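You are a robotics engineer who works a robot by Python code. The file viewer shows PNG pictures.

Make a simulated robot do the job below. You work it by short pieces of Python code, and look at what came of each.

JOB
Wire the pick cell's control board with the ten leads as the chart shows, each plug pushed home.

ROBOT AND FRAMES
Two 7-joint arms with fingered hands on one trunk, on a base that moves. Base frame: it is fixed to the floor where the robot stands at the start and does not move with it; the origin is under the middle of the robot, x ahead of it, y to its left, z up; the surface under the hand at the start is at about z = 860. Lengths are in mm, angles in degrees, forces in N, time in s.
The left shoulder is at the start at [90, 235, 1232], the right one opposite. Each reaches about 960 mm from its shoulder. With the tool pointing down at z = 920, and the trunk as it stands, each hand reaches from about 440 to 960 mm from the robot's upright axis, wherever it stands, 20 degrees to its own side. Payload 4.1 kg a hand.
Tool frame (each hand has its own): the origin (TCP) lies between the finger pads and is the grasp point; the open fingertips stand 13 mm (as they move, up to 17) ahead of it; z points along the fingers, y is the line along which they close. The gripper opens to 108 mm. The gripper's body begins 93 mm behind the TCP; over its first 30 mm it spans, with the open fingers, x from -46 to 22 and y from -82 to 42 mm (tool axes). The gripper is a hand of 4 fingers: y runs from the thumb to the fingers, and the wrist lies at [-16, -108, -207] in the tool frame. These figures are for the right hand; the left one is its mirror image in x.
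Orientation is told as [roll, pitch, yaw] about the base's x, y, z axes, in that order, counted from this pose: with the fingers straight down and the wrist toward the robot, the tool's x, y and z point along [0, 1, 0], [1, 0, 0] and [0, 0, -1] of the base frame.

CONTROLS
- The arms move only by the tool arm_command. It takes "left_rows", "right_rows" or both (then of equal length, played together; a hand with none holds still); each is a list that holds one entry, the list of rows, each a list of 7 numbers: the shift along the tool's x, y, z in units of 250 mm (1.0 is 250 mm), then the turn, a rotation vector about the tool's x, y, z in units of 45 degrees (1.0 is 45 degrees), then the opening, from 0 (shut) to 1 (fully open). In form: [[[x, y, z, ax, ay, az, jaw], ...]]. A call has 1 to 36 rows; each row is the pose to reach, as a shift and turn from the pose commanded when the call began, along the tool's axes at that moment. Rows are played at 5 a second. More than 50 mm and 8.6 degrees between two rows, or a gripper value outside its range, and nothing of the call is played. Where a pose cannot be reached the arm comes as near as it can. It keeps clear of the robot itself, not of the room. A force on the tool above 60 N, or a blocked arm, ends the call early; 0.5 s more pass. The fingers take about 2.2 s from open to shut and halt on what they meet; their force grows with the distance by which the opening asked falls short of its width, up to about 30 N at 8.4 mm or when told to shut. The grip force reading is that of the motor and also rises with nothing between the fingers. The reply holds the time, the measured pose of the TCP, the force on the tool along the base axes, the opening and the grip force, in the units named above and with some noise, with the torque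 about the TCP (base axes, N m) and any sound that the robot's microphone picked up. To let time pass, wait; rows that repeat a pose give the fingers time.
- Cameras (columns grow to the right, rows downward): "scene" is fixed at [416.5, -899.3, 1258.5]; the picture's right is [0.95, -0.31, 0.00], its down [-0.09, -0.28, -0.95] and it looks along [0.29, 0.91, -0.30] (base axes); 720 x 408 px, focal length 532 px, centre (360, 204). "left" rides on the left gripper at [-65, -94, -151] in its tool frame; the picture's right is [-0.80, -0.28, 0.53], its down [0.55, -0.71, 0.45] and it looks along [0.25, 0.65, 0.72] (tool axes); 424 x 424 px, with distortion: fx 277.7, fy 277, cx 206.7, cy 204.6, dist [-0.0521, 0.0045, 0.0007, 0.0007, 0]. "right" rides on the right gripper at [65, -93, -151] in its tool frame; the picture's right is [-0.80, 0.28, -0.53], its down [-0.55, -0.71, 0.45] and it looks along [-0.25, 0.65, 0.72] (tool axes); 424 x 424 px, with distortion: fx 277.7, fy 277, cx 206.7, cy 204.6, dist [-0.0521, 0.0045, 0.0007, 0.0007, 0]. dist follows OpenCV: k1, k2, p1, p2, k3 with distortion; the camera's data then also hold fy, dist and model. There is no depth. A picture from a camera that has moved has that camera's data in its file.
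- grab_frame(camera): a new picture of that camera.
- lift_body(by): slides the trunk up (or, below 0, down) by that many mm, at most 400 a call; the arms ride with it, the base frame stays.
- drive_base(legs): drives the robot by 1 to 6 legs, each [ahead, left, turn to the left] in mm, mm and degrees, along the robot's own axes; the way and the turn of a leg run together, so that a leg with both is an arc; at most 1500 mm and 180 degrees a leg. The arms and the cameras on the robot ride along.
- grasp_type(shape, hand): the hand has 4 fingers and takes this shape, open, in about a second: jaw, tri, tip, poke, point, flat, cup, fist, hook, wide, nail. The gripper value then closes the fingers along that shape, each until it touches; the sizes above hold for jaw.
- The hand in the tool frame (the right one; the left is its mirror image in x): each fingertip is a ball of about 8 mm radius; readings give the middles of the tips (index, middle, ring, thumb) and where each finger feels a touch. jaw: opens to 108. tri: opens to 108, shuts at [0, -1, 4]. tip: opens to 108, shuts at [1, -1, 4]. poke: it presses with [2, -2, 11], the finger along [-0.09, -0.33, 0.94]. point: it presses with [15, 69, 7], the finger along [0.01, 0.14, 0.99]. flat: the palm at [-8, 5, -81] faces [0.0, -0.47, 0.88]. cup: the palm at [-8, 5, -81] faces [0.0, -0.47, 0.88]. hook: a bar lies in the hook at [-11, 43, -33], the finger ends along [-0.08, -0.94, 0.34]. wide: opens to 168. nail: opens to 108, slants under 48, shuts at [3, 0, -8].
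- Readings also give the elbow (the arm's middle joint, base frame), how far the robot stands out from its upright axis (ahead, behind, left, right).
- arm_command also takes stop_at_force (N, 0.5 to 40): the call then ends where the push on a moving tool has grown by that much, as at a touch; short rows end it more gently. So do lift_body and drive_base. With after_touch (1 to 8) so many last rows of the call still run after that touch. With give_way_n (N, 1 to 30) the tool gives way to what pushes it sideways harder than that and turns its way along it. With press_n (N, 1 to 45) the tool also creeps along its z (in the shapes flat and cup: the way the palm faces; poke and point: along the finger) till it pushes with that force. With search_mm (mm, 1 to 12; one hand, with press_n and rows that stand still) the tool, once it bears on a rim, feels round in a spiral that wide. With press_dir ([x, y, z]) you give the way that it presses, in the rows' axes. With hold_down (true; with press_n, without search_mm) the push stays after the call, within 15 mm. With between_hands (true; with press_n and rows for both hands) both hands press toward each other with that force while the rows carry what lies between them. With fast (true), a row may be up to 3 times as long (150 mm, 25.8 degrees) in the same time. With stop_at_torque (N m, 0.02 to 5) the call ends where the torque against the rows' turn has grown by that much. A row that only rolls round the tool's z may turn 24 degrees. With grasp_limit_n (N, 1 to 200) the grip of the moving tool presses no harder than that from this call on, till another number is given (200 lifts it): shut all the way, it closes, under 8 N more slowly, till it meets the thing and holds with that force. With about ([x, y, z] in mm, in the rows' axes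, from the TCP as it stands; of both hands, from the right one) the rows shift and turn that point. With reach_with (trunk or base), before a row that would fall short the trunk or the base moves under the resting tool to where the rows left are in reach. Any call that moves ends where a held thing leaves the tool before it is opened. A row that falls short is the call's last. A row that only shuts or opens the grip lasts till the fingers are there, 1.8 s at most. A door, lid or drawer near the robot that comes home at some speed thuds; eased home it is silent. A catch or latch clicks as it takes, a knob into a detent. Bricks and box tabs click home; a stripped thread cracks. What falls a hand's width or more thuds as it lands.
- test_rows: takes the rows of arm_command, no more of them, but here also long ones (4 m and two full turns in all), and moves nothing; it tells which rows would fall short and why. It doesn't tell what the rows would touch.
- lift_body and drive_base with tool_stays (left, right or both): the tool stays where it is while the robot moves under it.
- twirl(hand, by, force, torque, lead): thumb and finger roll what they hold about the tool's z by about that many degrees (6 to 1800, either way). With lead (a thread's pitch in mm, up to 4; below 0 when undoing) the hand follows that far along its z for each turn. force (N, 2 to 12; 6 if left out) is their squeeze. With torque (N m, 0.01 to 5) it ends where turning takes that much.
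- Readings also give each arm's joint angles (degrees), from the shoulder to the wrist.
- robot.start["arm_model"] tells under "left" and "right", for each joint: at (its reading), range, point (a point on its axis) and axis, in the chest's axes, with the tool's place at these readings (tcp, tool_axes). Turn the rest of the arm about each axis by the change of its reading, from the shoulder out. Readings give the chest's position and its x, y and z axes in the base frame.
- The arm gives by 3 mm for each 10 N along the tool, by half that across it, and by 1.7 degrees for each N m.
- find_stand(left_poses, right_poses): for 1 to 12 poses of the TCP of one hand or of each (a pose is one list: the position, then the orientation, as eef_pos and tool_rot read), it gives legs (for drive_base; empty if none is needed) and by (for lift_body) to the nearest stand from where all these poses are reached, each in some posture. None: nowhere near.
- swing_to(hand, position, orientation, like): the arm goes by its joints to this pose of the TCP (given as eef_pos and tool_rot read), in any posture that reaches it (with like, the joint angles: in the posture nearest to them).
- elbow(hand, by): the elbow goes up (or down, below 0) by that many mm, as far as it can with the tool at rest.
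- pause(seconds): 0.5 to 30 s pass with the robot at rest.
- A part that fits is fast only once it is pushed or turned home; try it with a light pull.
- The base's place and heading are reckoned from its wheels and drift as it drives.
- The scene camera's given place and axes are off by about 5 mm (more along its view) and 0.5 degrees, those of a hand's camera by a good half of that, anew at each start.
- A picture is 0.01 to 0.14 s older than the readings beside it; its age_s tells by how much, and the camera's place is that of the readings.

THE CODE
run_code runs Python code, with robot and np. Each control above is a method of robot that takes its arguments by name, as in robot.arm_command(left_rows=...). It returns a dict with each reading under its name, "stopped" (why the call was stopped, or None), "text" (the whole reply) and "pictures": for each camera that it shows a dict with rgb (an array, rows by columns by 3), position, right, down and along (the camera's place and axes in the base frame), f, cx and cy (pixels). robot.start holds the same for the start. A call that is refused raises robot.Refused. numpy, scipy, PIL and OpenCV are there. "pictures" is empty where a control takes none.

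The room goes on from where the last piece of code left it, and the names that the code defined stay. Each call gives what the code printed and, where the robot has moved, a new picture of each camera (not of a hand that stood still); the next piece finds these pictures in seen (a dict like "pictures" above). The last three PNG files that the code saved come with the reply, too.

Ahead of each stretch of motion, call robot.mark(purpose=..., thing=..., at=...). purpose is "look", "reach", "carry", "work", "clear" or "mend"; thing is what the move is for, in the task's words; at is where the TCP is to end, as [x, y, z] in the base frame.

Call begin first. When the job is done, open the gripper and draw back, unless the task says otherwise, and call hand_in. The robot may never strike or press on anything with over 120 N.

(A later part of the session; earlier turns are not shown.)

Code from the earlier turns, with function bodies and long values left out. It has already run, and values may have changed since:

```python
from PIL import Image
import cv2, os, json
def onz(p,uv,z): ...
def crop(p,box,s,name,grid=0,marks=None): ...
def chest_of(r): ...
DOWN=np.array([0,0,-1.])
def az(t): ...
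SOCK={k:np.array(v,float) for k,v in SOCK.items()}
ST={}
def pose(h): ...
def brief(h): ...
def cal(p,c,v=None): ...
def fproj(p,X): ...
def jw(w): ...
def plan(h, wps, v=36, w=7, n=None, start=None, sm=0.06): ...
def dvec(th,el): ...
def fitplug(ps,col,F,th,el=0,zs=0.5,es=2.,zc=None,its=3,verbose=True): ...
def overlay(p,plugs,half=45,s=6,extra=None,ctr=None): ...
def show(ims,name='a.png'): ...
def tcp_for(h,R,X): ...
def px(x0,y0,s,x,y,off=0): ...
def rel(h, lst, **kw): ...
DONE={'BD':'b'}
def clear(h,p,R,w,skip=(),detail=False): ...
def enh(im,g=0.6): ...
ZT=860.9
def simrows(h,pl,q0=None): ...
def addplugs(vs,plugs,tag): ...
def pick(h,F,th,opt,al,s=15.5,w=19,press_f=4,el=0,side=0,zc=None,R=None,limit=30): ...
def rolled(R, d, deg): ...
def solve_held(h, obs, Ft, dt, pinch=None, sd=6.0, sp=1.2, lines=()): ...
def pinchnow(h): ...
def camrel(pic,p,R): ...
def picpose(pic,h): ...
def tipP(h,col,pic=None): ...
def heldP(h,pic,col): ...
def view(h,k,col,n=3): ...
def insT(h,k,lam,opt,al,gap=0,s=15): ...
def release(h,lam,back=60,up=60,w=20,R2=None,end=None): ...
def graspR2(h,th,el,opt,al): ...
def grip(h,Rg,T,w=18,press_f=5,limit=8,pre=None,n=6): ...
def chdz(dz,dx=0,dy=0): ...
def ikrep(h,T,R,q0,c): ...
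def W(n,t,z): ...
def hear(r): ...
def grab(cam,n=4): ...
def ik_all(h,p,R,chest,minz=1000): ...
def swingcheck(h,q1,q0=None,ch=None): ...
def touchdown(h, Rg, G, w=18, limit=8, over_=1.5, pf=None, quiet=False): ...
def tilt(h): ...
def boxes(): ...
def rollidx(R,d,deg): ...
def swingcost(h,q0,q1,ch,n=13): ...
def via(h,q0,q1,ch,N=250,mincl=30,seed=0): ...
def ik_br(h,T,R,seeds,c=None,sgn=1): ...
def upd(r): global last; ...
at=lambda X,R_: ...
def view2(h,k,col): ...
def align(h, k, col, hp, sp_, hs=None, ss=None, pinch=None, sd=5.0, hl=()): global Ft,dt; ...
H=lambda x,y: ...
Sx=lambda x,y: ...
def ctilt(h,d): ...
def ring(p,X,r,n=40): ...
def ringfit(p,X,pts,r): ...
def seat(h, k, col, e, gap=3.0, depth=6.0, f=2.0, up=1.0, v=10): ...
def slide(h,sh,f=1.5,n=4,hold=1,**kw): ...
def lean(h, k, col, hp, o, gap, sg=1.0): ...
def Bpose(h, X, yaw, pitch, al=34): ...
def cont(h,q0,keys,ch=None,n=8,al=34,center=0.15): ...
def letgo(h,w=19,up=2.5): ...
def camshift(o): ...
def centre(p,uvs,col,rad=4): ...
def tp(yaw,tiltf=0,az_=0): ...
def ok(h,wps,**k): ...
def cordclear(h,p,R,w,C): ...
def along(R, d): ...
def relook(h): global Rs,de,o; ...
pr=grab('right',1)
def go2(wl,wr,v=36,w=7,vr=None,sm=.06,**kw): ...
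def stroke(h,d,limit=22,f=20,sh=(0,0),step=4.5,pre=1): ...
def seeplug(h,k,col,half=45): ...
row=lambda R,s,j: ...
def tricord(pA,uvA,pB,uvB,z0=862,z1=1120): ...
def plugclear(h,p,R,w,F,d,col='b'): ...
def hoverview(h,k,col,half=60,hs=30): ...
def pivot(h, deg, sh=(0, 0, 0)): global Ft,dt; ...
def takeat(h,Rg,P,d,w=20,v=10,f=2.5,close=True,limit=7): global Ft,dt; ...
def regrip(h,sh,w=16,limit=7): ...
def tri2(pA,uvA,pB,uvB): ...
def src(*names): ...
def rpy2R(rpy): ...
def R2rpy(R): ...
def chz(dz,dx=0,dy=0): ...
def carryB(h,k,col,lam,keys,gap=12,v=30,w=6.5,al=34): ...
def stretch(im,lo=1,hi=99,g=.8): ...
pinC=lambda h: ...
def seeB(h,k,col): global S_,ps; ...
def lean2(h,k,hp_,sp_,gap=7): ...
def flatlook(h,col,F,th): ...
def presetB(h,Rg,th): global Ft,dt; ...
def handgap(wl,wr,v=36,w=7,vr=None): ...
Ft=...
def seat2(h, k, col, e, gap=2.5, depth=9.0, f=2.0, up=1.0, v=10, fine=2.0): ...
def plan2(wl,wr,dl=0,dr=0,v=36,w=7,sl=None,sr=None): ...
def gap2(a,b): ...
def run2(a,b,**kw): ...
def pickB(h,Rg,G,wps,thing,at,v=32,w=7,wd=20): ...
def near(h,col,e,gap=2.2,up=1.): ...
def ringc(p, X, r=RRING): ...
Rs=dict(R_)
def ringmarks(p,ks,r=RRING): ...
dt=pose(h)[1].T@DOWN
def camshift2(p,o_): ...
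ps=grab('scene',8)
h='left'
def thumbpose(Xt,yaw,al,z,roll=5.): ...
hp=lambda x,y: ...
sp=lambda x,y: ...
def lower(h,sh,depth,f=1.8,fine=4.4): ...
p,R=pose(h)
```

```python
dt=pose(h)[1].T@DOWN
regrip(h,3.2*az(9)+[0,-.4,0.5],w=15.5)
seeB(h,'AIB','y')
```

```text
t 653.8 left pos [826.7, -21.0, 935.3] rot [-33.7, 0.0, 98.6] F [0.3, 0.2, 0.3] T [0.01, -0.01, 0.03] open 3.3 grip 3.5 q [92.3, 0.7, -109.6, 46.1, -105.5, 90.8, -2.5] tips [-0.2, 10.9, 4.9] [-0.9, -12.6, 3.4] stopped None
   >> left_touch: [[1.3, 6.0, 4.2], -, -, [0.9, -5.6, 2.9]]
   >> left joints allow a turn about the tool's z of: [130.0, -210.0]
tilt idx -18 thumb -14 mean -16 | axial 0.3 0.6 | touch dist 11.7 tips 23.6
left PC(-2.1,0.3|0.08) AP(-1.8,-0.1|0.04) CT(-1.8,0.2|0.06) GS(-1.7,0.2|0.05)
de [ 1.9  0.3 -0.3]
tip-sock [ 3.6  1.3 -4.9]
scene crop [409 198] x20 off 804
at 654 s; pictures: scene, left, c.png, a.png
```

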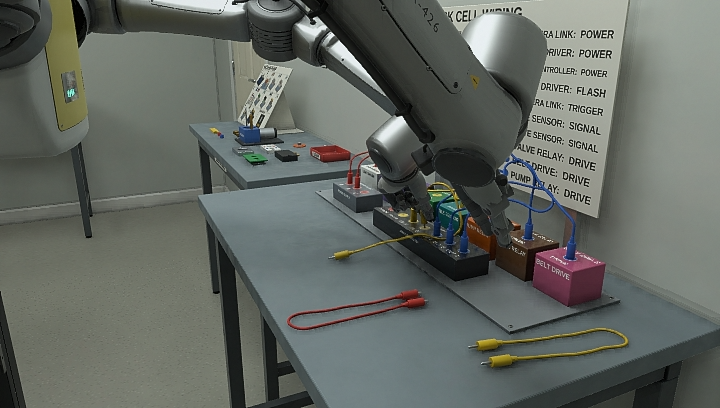

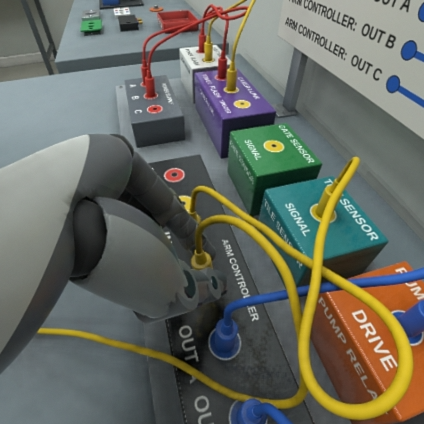

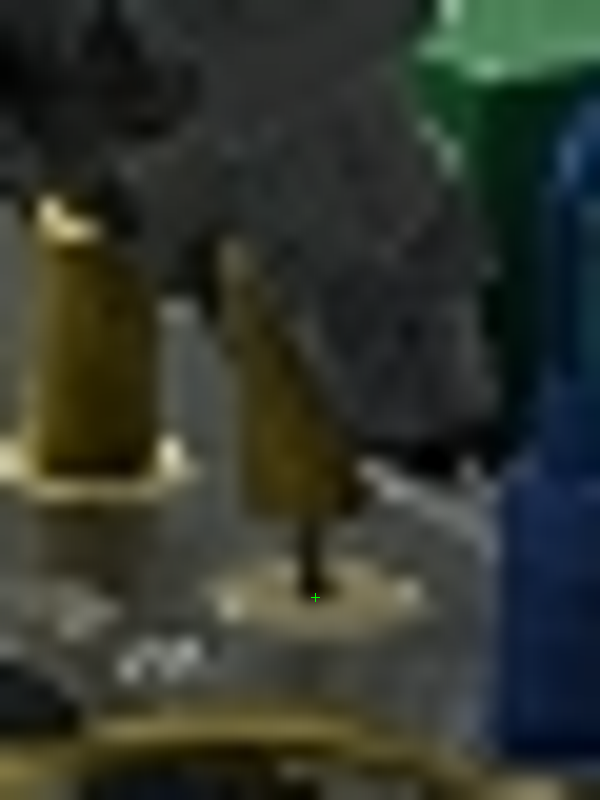

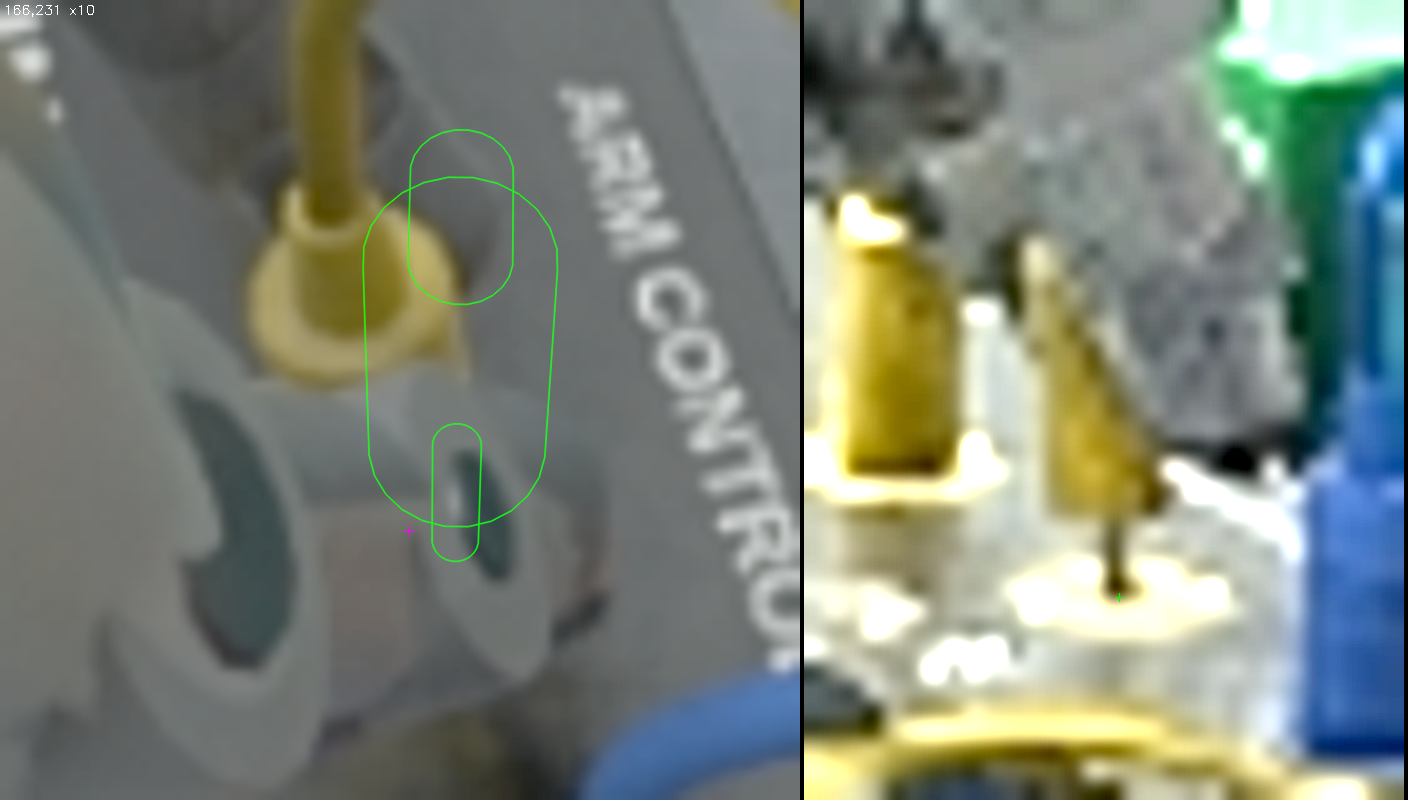

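```python
u,g,tc=lean2(h,'AIB',[(-25,px(166,231,10,353,297),.5),(-35,px(166,231,10,328,205),.7)],[(0,px(409,198,20,1110,505,804),.3)],gap=9.5)
print('axis at tips',u*(tc[2]/u[2]), 'offset', (tc-u*(tc[2]/u[2]))@az(9),(tc-u*(tc[2]/u[2]))@az(99))
for kk in ['AIA','AOA']:
    print(kk,fproj(Rs,SOCK[kk]))
```

```text
top leans [-10.8  -0.1] gap 9.5 sd [0.7 1.3 0.6] res [-0.4 -0.8  0.4  0.8  0.6  0.2  0. ]
tip centres - socket [ 1.   1.2 24.6]
axis at tips [-2.7 -0.  24.6] offset 3.818013243839444 0.6276824395244284
AIA [[193.  238.7]]
AOA [[223.9 341.6]]
at 654 s; pictures: none, as the robot has not moved
```

```python
dt=pose(h)[1].T@(-u)
regrip(h,-3.1*az(9)-.5*az(99),w=15.5)
seeB(h,'AIB','y')
```

```text
t 657.4 left pos [822.9, -20.7, 935.0] rot [-33.7, -0.1, 98.6] F [0.3, 0.6, 0.2] T [0.04, 0.03, 0.01] open 5.0 grip 6.5 q [92.4, 0.7, -109.6, 46.7, -105.4, 91.0, -2.0] tips [-0.2, 10.9, 4.9] [0.0, -12.7, 3.0] stopped None
   >> left_touch: [[-0.1, 6.2, 4.8], -, -, [0.4, -7.0, 2.8]]
   >> left joints allow a turn about the tool's z of: [130.0, -210.0]
tilt idx -2 thumb -4 mean -3 | axial 0.0 -0.1 | touch dist 13.4 tips 23.7
left PC(-0.7,-3.6|0.12) AP(-1.1,-2.9|0.05) CT(-1.4,-3.7|0.06) GS(-1.6,-3.0|0.04)
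de [1.  1.6 1.1]
tip-sock [ 1.2 -0.2 -3.9]
scene crop [409 198] x20 off 804
at 658 s; pictures: scene, left, c.png, a.png
```

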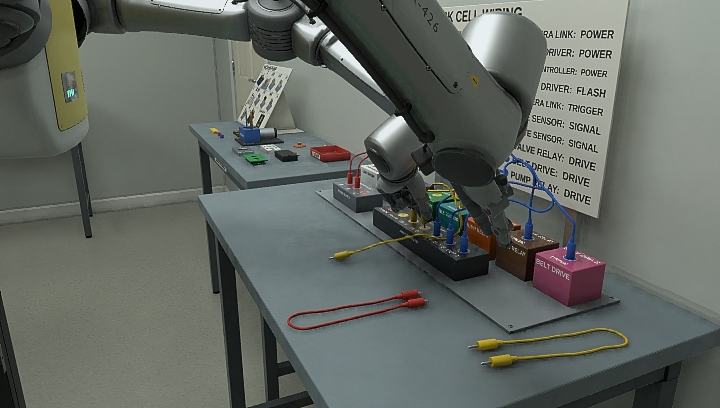

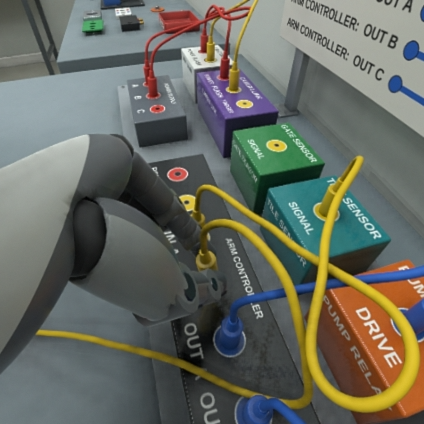

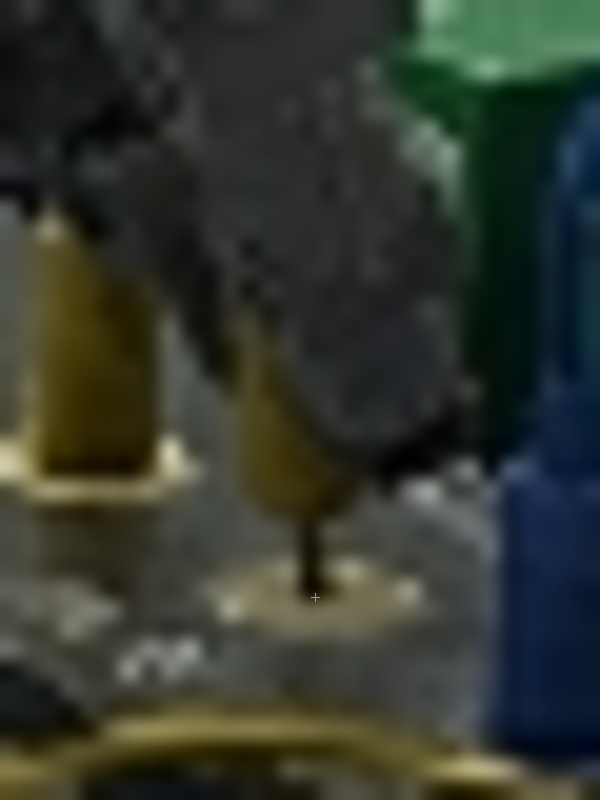

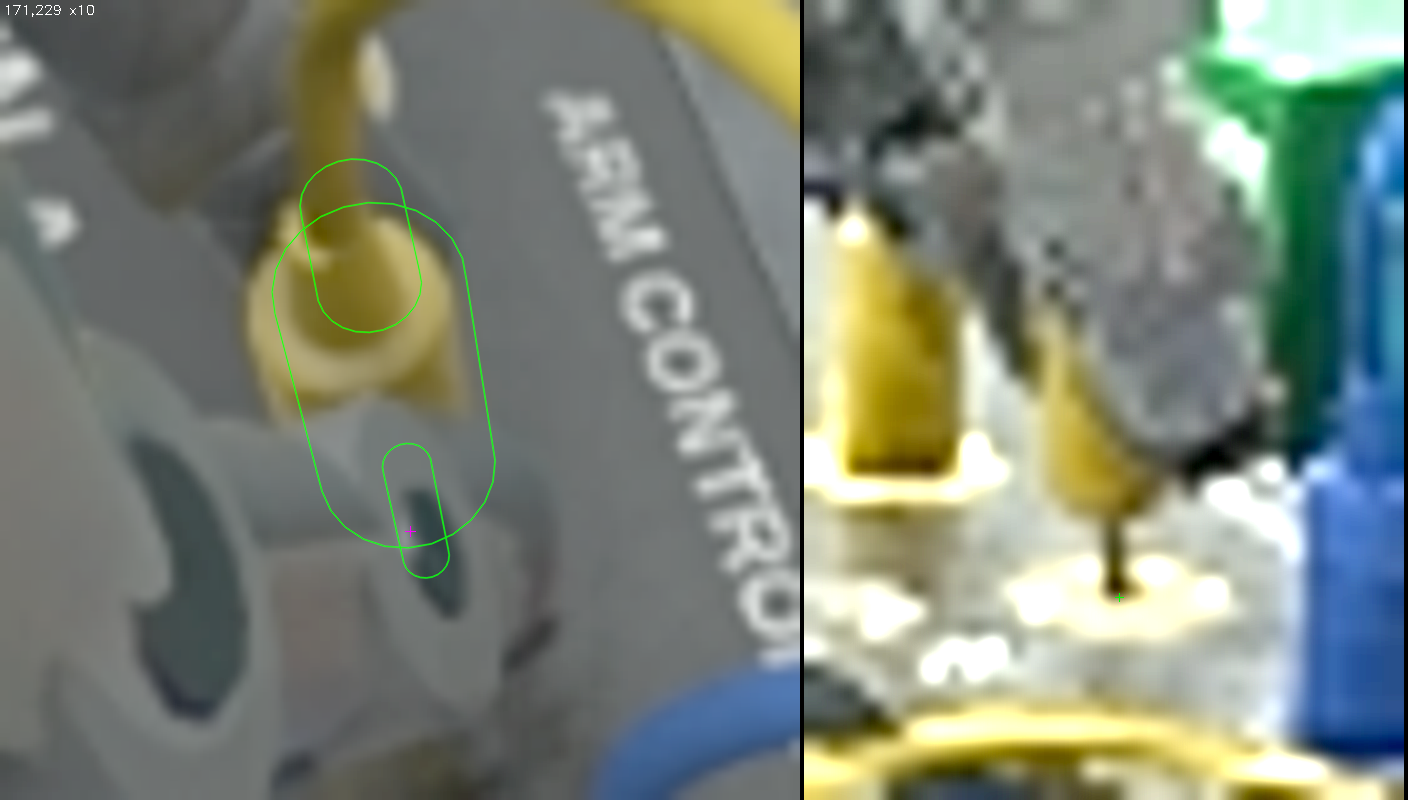

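```python
u,g,tc=lean2(h,'AIB',[(-25,px(171,229,10,352,303),.5),(-35,px(171,229,10,326,217),.7)],[(0,px(409,198,20,1108,505,804),.3)],gap=9.5)
sh=-u[:2]/u[2]*tc[2]; print(sh)
if np.linalg.norm(sh)<4:
    rel(h,[([sh[0],sh[1],0],0.)]); brief(h); dt=pose(h)[1].T@DOWN; ctilt(h,dt); seeB(h,'AIB','y')
```

```text
top leans [-13.   -1.4] gap 9.7 sd [0.7 1.3 0.6] res [-0.5 -0.5  0.4  0.5  0.7  0.1  0. ]
tip centres - socket [-3.5 -0.4 25.4]
[3.3 0.4]
t 658.2 left pos [826.7, -21.1, 935.5] rot [-33.7, -0.2, 98.7] F [-0.5, 0.4, 0.3] T [0.05, 0.05, 0.03] open 5.6 grip 7.5 q [92.3, 0.5, -109.6, 45.9, -105.4, 90.9, -2.6] tips [-0.2, 10.9, 4.9] [0.0, -12.7, 3.0] stopped None
   >> left_touch: [[-0.5, 5.8, 4.2], -, -, [-0.1, -6.8, 3.1]]
   >> left joints allow a turn about the tool's z of: [130.0, -210.0]
tilt idx -2 thumb 1 mean -0 | axial -0.7 0.0 | touch dist 12.7 tips 23.7
left PC(-0.9,-1.3|0.08) AP(-1.0,-1.3|0.04) CT(-1.0,-1.7|0.07) GS(-1.0,-1.3|0.05)
de [0.9 1.  0.3]
tip-sock [ 2.7  0.2 -3.9]
scene crop [409 198] x20 off 804
at 658 s; pictures: scene, c.png, a.png
```

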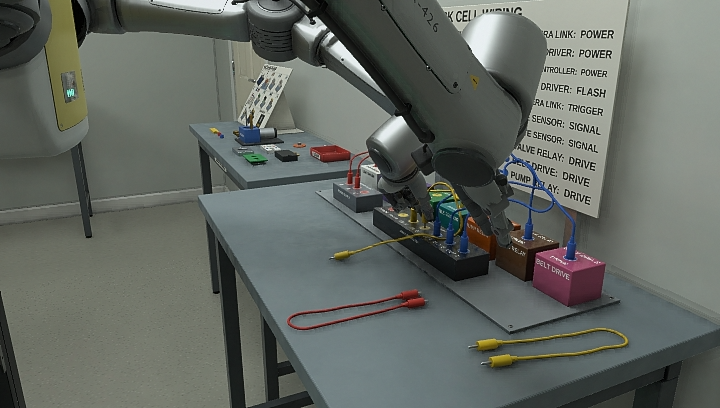

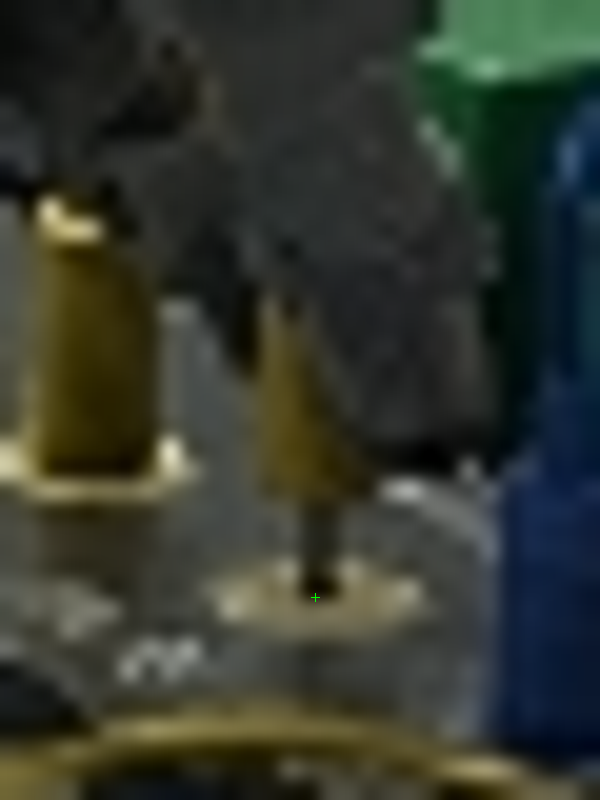

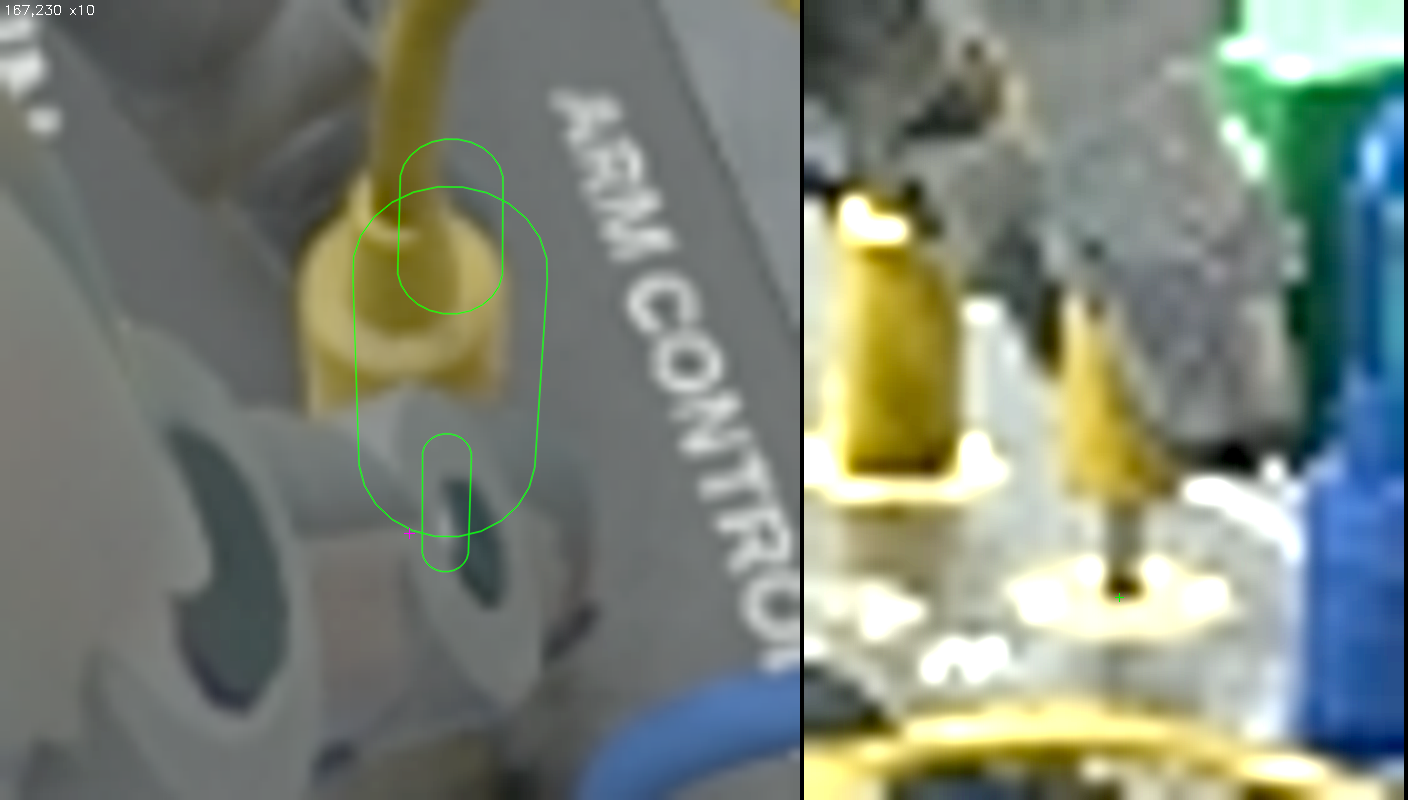

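```python
robot.mark(purpose='work',thing='yellow plug into ARM CONTROLLER: IN B',at=[826.5,-21,924])
stroke(h,16.5,limit=19,f=17)
seeB(h,'AIB','y')
```

```text
!! heard: snap
t 659.8 left pos [827.3, -21.5, 923.3] rot [-33.9, -0.1, 98.7] F [-0.2, 2.1, 9.1] T [0.04, -0.01, 0.03] open 5.9 grip 18.9 q [90.8, -0.7, -110.1, 43.5, -106.1, 90.1, -2.9] tips [-2.2, 9.6, 4.4] [-1.3, -11.9, 2.4] stopped None
   >> left_touch: [[-0.5, 6.4, 4.2], -, -, [-0.4, -5.8, 1.9]]
   >> left joints allow a turn about the tool's z of: [130.0, -210.0]
   >> heard: snap
moved [  0.6  -0.4 -12.2]
tilt idx -25 thumb -10 mean -18 | axial 0.8 0.1 | touch dist 12.4 tips 21.6
left PC(-1.5,-3.8|0.11) AP(-1.5,-2.5|0.04) CT(-2.6,-3.8|0.06) GS(-2.6,-2.8|0.06)
de [1.6 0.4 1.7]
tip-sock [  3.7   0.2 -16.2]
scene crop [409 198] x20 off 804
at 660 s; pictures: scene, left, c.png, a.png
```

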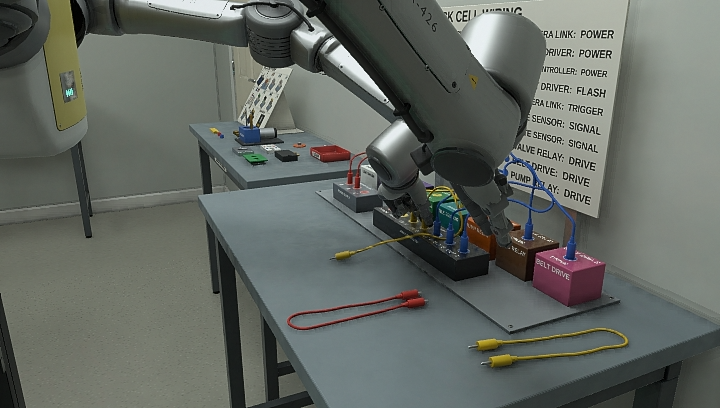

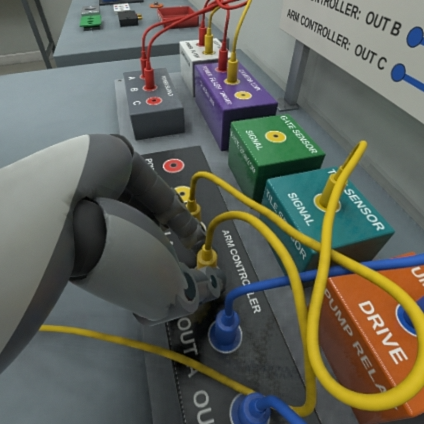

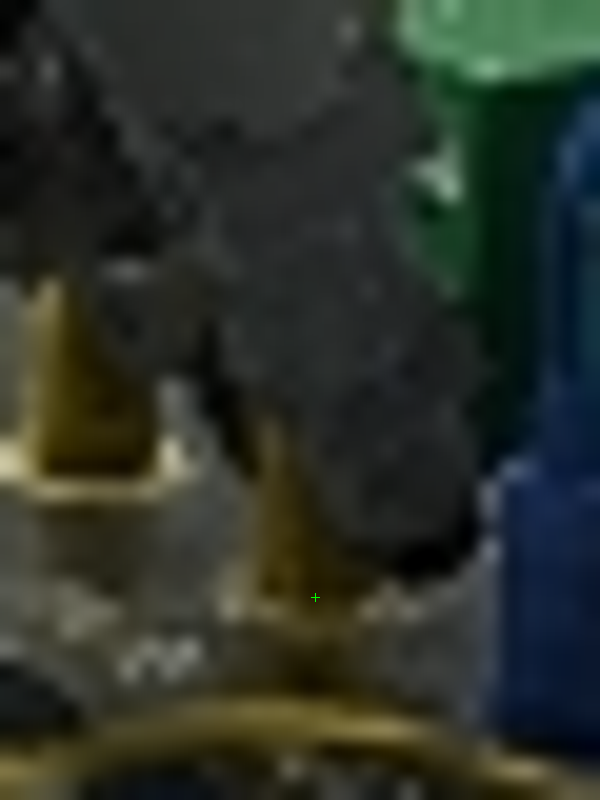

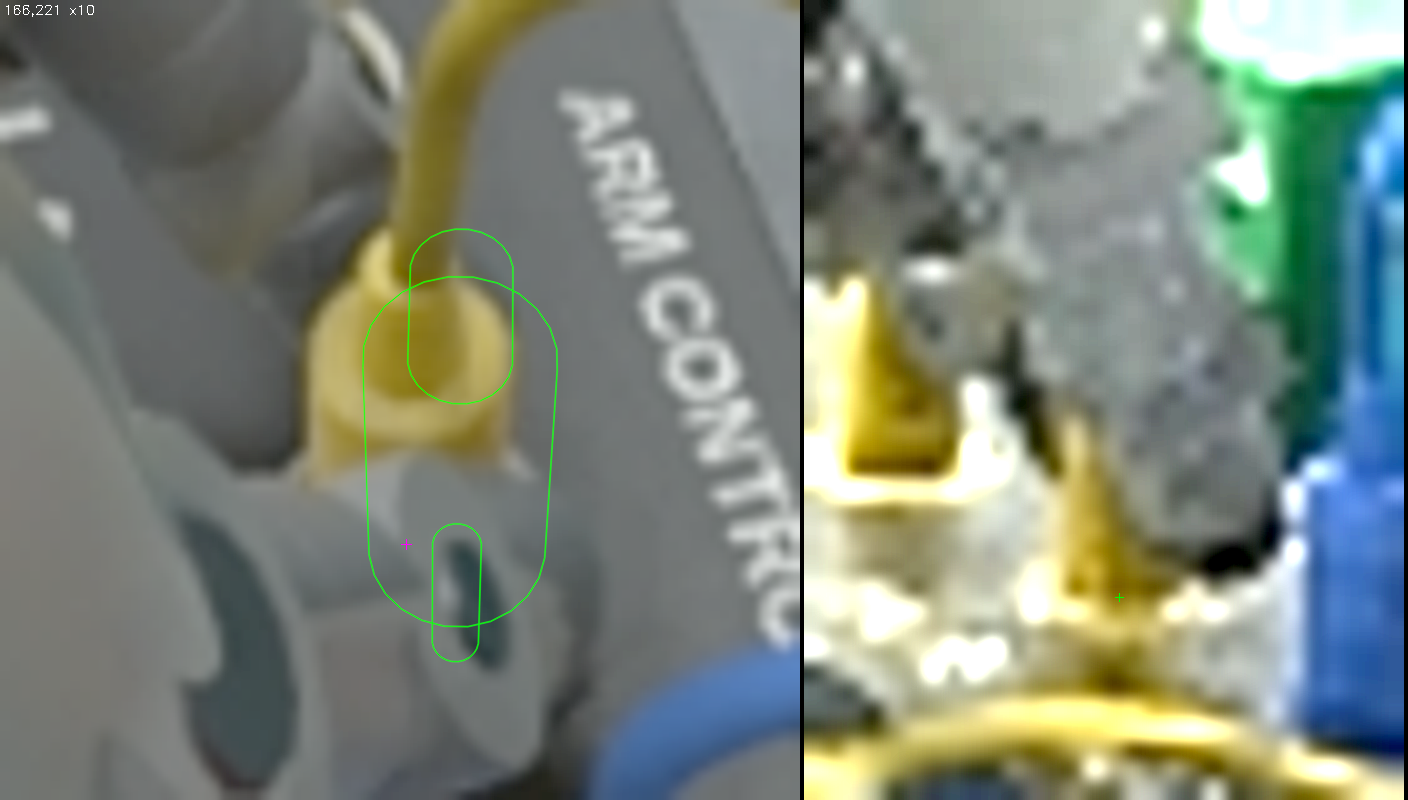

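```python
DONE['AIB']='y'
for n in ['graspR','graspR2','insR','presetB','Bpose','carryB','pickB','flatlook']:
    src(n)
ps=grab('scene',10); S_=cal(ps,'scene')
show([crop(S_,(320,240,370,270),20,'c.png',grid=5)])
```

```text
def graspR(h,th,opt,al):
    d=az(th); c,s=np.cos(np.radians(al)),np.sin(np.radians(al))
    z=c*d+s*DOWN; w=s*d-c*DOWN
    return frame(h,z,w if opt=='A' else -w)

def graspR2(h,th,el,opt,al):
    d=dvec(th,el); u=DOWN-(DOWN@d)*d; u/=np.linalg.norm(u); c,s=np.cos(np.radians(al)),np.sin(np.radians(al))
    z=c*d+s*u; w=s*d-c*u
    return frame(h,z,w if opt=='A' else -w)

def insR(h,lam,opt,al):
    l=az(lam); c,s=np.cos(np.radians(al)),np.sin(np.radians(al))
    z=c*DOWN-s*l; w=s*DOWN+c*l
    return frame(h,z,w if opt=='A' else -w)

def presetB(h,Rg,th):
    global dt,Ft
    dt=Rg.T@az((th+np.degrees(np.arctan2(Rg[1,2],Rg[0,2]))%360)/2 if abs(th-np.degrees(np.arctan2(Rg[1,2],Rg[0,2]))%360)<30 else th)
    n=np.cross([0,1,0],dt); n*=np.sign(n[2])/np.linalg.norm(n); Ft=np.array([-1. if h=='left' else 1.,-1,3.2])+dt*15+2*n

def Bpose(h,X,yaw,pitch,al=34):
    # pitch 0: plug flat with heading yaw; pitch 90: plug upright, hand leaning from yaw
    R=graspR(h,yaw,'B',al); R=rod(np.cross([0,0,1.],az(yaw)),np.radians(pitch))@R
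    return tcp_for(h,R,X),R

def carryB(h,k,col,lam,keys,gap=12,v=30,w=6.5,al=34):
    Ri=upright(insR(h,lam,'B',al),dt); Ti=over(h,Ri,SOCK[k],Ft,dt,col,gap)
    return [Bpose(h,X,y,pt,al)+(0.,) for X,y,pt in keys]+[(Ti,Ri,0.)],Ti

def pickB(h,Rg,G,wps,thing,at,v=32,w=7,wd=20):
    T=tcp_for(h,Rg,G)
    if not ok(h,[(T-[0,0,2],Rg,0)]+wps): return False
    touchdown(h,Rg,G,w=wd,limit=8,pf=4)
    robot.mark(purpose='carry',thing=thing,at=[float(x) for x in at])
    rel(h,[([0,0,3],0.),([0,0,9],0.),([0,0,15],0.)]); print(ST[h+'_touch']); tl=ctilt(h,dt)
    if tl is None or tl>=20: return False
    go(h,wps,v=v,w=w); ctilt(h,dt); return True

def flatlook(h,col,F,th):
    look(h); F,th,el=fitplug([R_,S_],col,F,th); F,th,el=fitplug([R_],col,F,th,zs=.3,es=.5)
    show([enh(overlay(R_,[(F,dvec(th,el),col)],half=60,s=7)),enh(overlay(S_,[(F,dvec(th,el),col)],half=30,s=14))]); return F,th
at 660 s; pictures: c.png, a.png
```

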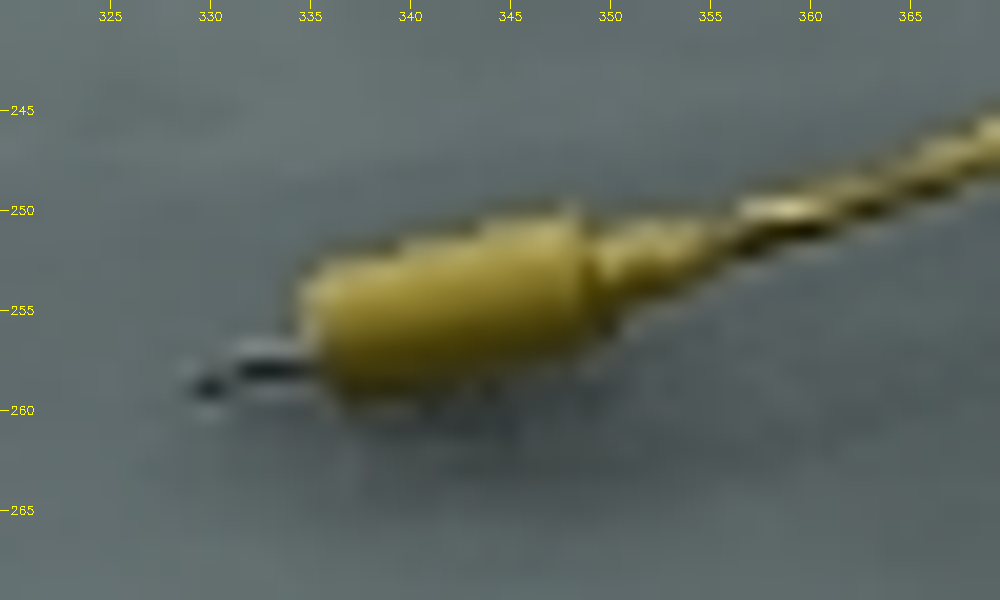

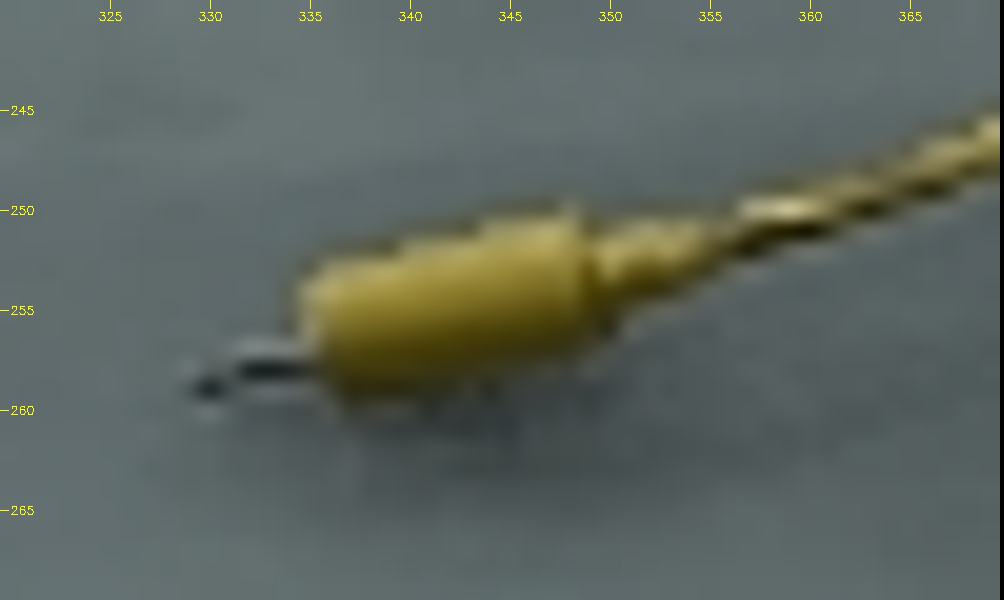

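```python
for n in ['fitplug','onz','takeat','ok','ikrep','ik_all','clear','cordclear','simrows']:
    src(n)
print(onz(S_,np.array([329.,259]),ZT+1.8),onz(S_,np.array([335.7,256.5]),ZT+6.3),onz(S_,np.array([348.5,253.3]),ZT+6.3),onz(S_,np.array([348.5,253.3]),ZT+12))
```

```text
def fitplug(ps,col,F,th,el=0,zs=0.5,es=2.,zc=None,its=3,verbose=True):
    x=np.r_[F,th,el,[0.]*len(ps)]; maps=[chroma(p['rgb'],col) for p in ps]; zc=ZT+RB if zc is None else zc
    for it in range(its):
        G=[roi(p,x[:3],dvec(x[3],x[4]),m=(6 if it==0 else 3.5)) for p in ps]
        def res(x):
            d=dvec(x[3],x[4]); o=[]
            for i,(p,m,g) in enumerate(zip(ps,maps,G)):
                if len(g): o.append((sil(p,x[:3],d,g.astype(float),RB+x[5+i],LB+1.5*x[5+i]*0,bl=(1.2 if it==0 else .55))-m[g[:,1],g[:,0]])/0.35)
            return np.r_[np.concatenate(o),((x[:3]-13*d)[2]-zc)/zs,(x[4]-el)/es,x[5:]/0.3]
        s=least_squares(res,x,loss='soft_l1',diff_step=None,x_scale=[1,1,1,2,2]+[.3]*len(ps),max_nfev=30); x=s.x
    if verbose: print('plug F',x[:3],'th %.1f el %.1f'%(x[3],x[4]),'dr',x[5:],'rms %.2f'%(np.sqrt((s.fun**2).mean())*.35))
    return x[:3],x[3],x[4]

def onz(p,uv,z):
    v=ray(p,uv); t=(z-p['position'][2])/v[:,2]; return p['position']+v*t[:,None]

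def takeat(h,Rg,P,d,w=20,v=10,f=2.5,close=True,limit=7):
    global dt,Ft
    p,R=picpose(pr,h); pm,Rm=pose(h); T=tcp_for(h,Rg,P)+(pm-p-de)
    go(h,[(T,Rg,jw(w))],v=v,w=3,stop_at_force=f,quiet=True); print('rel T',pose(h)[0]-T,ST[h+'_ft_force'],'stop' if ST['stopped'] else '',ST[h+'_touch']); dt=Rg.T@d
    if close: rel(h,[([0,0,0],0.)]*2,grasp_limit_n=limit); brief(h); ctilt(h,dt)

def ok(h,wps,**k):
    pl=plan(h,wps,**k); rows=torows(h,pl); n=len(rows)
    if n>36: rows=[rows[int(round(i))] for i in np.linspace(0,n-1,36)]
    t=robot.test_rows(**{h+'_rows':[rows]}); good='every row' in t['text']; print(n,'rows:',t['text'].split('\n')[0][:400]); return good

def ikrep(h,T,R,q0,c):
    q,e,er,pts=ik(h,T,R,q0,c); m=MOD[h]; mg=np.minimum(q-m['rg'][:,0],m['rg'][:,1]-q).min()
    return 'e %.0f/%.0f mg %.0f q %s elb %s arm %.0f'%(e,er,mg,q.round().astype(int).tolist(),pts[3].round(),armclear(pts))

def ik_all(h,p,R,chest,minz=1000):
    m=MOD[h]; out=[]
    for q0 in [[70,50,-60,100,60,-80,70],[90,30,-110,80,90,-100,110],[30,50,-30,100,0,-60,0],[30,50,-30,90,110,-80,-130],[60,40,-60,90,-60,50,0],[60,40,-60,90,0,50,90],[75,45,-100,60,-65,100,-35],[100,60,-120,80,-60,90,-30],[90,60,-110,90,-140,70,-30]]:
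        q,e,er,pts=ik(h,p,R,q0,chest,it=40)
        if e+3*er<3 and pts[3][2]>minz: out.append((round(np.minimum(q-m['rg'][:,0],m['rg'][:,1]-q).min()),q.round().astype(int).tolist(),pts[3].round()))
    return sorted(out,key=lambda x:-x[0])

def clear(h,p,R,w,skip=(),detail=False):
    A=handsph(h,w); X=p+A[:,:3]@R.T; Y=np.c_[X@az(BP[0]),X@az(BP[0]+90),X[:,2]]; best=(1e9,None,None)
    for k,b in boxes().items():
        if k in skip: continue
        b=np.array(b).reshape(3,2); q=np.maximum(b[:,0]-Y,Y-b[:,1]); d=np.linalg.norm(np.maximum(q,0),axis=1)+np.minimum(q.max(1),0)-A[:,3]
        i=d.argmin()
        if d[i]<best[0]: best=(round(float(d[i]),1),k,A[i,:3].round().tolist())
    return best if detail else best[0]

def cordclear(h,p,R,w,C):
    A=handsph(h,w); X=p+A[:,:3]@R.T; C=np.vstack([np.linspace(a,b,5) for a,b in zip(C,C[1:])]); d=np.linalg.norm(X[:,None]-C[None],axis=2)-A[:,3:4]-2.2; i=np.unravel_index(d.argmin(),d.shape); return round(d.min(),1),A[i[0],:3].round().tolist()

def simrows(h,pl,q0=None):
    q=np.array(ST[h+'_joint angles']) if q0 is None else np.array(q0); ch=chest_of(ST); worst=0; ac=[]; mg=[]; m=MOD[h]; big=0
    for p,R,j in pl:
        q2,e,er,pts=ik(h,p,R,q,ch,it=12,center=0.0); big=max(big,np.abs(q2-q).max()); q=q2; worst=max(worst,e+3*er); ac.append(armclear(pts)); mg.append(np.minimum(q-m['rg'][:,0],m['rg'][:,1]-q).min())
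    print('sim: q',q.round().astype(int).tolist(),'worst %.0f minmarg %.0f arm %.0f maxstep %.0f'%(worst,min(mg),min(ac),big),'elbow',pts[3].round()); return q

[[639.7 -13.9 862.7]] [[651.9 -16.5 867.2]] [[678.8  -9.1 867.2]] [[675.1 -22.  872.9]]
at 660 s; pictures: none, as the robot has not moved
```

```python
for th0,el0,zc in [(160,-15,ZT+9.5)]:
    F,th,el=fitplug([S_],'y',np.array([652,-16.5,867.2]),th0,el0,zs=1,es=6,zc=zc)
show([enh(overlay(S_,[(F,dvec(th,el),'y')],half=30,s=14))])
ch=chest_of(ST); d=dvec(th,el); P=F-17*d; print(P)
for hh in ['left','right']:
  for al in [50,58,65]:
    Rg=graspR2(hh,th,el,'A',al); T=tcp_for(hh,Rg,P); print(hh,'A',al,R2rpy(Rg),clear(hh,T,Rg,20,detail=True),ik_all(hh,T,Rg,ch)[:2])
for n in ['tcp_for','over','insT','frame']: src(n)
```

```text
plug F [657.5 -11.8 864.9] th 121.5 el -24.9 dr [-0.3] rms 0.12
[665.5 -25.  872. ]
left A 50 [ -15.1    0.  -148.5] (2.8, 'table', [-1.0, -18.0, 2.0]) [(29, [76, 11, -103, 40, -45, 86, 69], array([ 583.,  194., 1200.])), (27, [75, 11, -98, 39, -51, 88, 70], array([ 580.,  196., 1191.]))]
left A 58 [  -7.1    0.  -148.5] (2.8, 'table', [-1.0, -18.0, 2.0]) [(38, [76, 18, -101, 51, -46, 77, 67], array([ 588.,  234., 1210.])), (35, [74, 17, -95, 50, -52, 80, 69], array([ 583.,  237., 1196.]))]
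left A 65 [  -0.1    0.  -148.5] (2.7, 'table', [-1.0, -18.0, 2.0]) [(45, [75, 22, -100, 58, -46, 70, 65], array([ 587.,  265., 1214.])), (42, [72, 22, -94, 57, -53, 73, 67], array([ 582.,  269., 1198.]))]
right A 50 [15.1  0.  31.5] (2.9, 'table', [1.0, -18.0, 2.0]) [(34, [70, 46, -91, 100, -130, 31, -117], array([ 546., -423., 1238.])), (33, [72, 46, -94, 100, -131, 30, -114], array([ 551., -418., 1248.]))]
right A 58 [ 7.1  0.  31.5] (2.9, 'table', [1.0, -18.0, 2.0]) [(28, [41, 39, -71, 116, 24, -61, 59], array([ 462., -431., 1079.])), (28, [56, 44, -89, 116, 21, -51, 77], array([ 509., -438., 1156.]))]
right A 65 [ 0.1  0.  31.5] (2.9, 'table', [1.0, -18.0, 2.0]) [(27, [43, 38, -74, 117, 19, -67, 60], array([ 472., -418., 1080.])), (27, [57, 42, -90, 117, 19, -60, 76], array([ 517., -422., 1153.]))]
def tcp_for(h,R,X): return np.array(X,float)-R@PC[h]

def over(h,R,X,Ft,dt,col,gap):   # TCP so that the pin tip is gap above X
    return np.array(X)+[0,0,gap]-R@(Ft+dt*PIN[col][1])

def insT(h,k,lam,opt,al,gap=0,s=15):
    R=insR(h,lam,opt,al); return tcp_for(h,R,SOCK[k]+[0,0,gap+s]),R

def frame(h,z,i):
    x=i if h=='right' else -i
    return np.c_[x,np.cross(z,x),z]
at 660 s; pictures: a.png
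```

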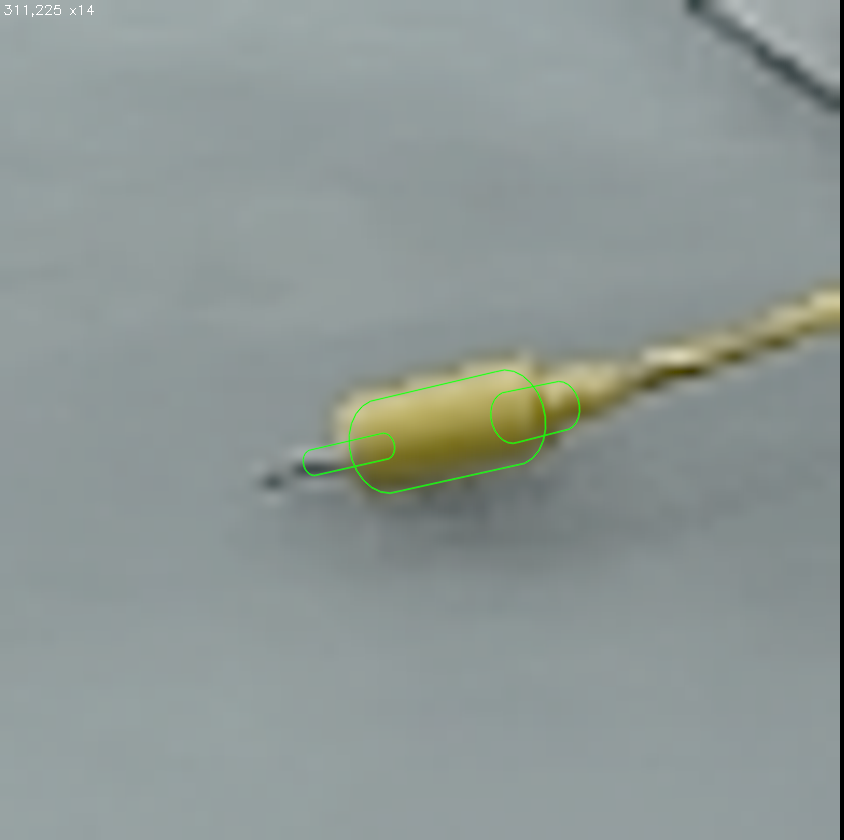

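```python
F=np.array([652,-16.5,867.2]); th,el=165,-14; d=dvec(th,el); P=F-18*d; print(P)
for hh in ['left','right']:
  for al in [50,58]:
    Rg=graspR2(hh,th,el,'A',al); T=tcp_for(hh,Rg,P); print(hh,'A',al,R2rpy(Rg),clear(hh,T,Rg,20,detail=True),ik_all(hh,T,Rg,ch)[:2])
  for lam in [135,150,165,180,195]:
    T,Ri=insT(hh,'GS',lam,'A',55,gap=0,s=17); print('  ins',lam,R2rpy(Ri),clear(hh,T,Ri,18,skip=('GS',),detail=True),ik_all(hh,T,Ri,ch)[:2])
print(boxes().keys())
```

```text
[668.9 -21.  871.6]
left A 50 [ -26.    0. -105.] (2.4, 'table', [-1.0, -18.0, 2.0]) [(44, [70, 21, -96, 48, -40, 71, 104], array([ 576.,  268., 1179.])), (44, [70, 21, -96, 48, -40, 71, 104], array([ 576.,  269., 1179.]))]
left A 58 [ -18.   -0. -105.] (2.4, 'table', [-1.0, -18.0, 2.0]) [(49, [69, 26, -92, 58, -47, 63, 106], array([ 573.,  300., 1184.])), (49, [70, 26, -96, 59, -44, 61, 104], array([ 576.,  299., 1192.]))]
  ins 135 [  55.    0. -135.] (-52.1, 'archY', [16.0, -108.0, -207.0]) [(32, [67, 33, -100, 34, 1, 66, -2], array([ 561.,  352., 1189.])), (32, [67, 33, -100, 34, 1, 66, -2], array([ 561.,  352., 1188.]))]
  ins 150 [  55.    0. -120.] (-2.2, 'archY', [16.0, -108.0, -207.0]) [(53, [61, 42, -84, 55, -13, 41, 10], array([ 532.,  409., 1179.])), (50, [56, 39, -70, 52, -29, 45, 18], array([ 523.,  403., 1152.]))]
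  ins 165 [  55.   -0. -105.] (7.6, 'G', [-1.0, -18.0, 2.0]) [(64, [54, 43, -73, 66, -31, 22, 29], array([ 509.,  429., 1156.])), (63, [59, 46, -84, 71, -9, 17, 14], array([ 518.,  434., 1183.]))]
  ins 180 [ 55.   0. -90.] (7.6, 'G', [-1.0, -18.0, 2.0]) [(67, [55, 44, -71, 70, -72, 9, 77], array([ 511.,  431., 1163.])), (65, [59, 45, -82, 73, -47, 2, 59], array([ 518.,  433., 1181.]))]
  ins 195 [ 55.   0. -75.] (7.6, 'G', [-1.0, -18.0, 2.0]) [(59, [57, 43, -83, 85, -6, -27, 23], array([ 519.,  422., 1165.])), (58, [53, 41, -76, 86, -2, -28, 13], array([ 508.,  420., 1143.]))]
right A 50 [26.  0. 75.] (2.4, 'table', [1.0, -18.0, 2.0]) [(52, [49, 35, -59, 92, 95, -61, -16], array([ 507., -395., 1109.])), (52, [56, 38, -70, 92, 103, -52, -18], array([ 528., -401., 1151.]))]
right A 58 [18.  0. 75.] (2.4, 'table', [1.0, -18.0, 2.0]) [(46, [70, 41, -101, 79, -42, 33, 126], array([ 558., -393., 1221.])), (45, [51, 38, -64, 99, 87, -54, -11], array([ 508., -411., 1125.]))]
  ins 135 [-55.   0.  45.] (8.0, 'G', [1.0, -18.0, 2.0]) [(23, [73, 0, -94, 52, 12, -63, 38], array([ 557., -131., 1165.])), (23, [76, 0, -100, 53, 17, -62, 43], array([ 564., -129., 1183.]))]
  ins 150 [-55.   0.  60.] (8.0, 'G', [1.0, -18.0, 2.0]) [(32, [71, 9, -93, 63, 5, -52, 34], array([ 571., -190., 1166.])), (32, [74, 9, -99, 63, 8, -52, 39], array([ 578., -188., 1185.]))]
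  ins 165 [-55.   0.  75.] (8.0, 'G', [1.0, -18.0, 2.0]) [(39, [72, 16, -96, 68, 0, -37, 34], array([ 579., -234., 1180.])), (39, [74, 16, -100, 68, 0, -36, 39], array([ 584., -231., 1194.]))]
  ins 180 [-55.   0.  90.] (8.0, 'G', [1.0, -18.0, 2.0]) [(43, [75, 20, -103, 64, -17, -16, 50], array([ 588., -257., 1209.])), (43, [75, 20, -103, 64, -16, -16, 49], array([ 588., -258., 1207.]))]
  ins 195 [-55.   0. 105.] (8.0, 'G', [1.0, -18.0, 2.0]) [(45, [69, 22, -92, 65, 11, -1, 3], array([ 576., -281., 1177.])), (45, [65, 22, -81, 71, 42, -11, -35], array([ 567., -284., 1157.]))]
dict_keys(['ctrl', 'psu', 'board', 'table', 'chart', 'wall', 'L', 'C', 'G', 'T', 'P', 'V', 'B', 'plugBD', 'plugAOB', 'plugLF', 'plugCF', 'plugPA', 'plugCP', 'plugVR', 'plugPR', 'plugAOA', 'plugAOC', 'plugAIA', 'plugTS', 'plugPB', 'plugLP', 'plugAIB', 'cordBD', 'cordAOB', 'cordLF', 'cordCF', 'cordPA', 'cordCP', 'cordVR', 'cordPR', 'cordAOA', 'cordAOC', 'cordAIA', 'cordTS', 'cordPB', 'cordLP', 'cordAIB', 'archY'])
at 660 s; pictures: none, as the robot has not moved
```

```python
p,R=pose(h); Rg=graspR2(h,th,el,'A',56); Th=tcp_for(h,Rg,P+[0,0,26])
wps=[(p+32*az(189)+[0,0,22],R,jw(20)),(np.array([745,-25,975.]),rpy2R([-25,0,140]),jw(22)),(np.array([695,-22,950.]),rpy2R([-20,0,205]),jw(22)),(Th,Rg,jw(22))]
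pl=plan(h,wps,v=34,w=7.5); print(len(pl)); print([clear(h,a,b,20,('plugAIB','cordAIB'),True)[:2] for a,b,j in pl])
simrows(h,pl); print(ok(h,wps,v=34,w=7.5))
print(handgap(wps,[pose('right')+(None,)],v=34,w=7.5))
C=np.array([[800,-85,910],[740,-50,893],[685,-25,877]]); print([cordclear(h,a,b,20,C)[0] for a,b,j in pl])
```

```text
26
[(1.3, 'plugAIA'), (7.0, 'plugAOA'), (15.9, 'plugAOA'), (24.8, 'plugAOA'), (32.8, 'plugAOA'), (40.5, 'plugAOA'), (47.8, 'cordAOA'), (54.7, 'cordAOA'), (61.2, 'cordAOA'), (64.5, 'ctrl'), (64.7, 'ctrl'), (64.9, 'ctrl'), (65.7, 'ctrl'), (67.0, 'ctrl'), (69.1, 'ctrl'), (71.9, 'ctrl'), (69.2, 'cordAOA'), (65.4, 'cordAOA'), (61.7, 'cordAOA'), (59.0, 'cordAOA'), (53.0, 'cordAIA'), (44.9, 'cordAIA'), (39.7, 'cordAIA'), (35.5, 'table'), (30.1, 'table'), (28.4, 'table')]
sim: q [66, 26, -81, 58, -56, 70, 111] worst 33 minmarg 2 arm 69 maxstep 9 elbow [ 568.  302. 1172.]
26 rows: every row is in reach
True
[129, 128, 124, 118, 111, 107, 107, 110, 116, 125, 135, 147, 161, 176, 193, 210, 227, 233, 235, 239, 243, 249, 256, 263, 270, 272]
[np.float64(39.9), np.float64(39.9), np.float64(39.6), np.float64(43.2), np.float64(47.0), np.float64(51.8), np.float64(57.4), np.float64(62.1), np.float64(65.5), np.float64(66.8), np.float64(65.6), np.float64(64.5), np.float64(63.2), np.float64(61.6), np.float64(60.6), np.float64(59.6), np.float64(58.2), np.float64(56.1), np.float64(51.9), np.float64(47.3), np.float64(41.5), np.float64(36.7), np.float64(30.6), np.float64(25.5), np.float64(22.7), np.float64(22.0)]
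at 660 s; pictures: scene
```

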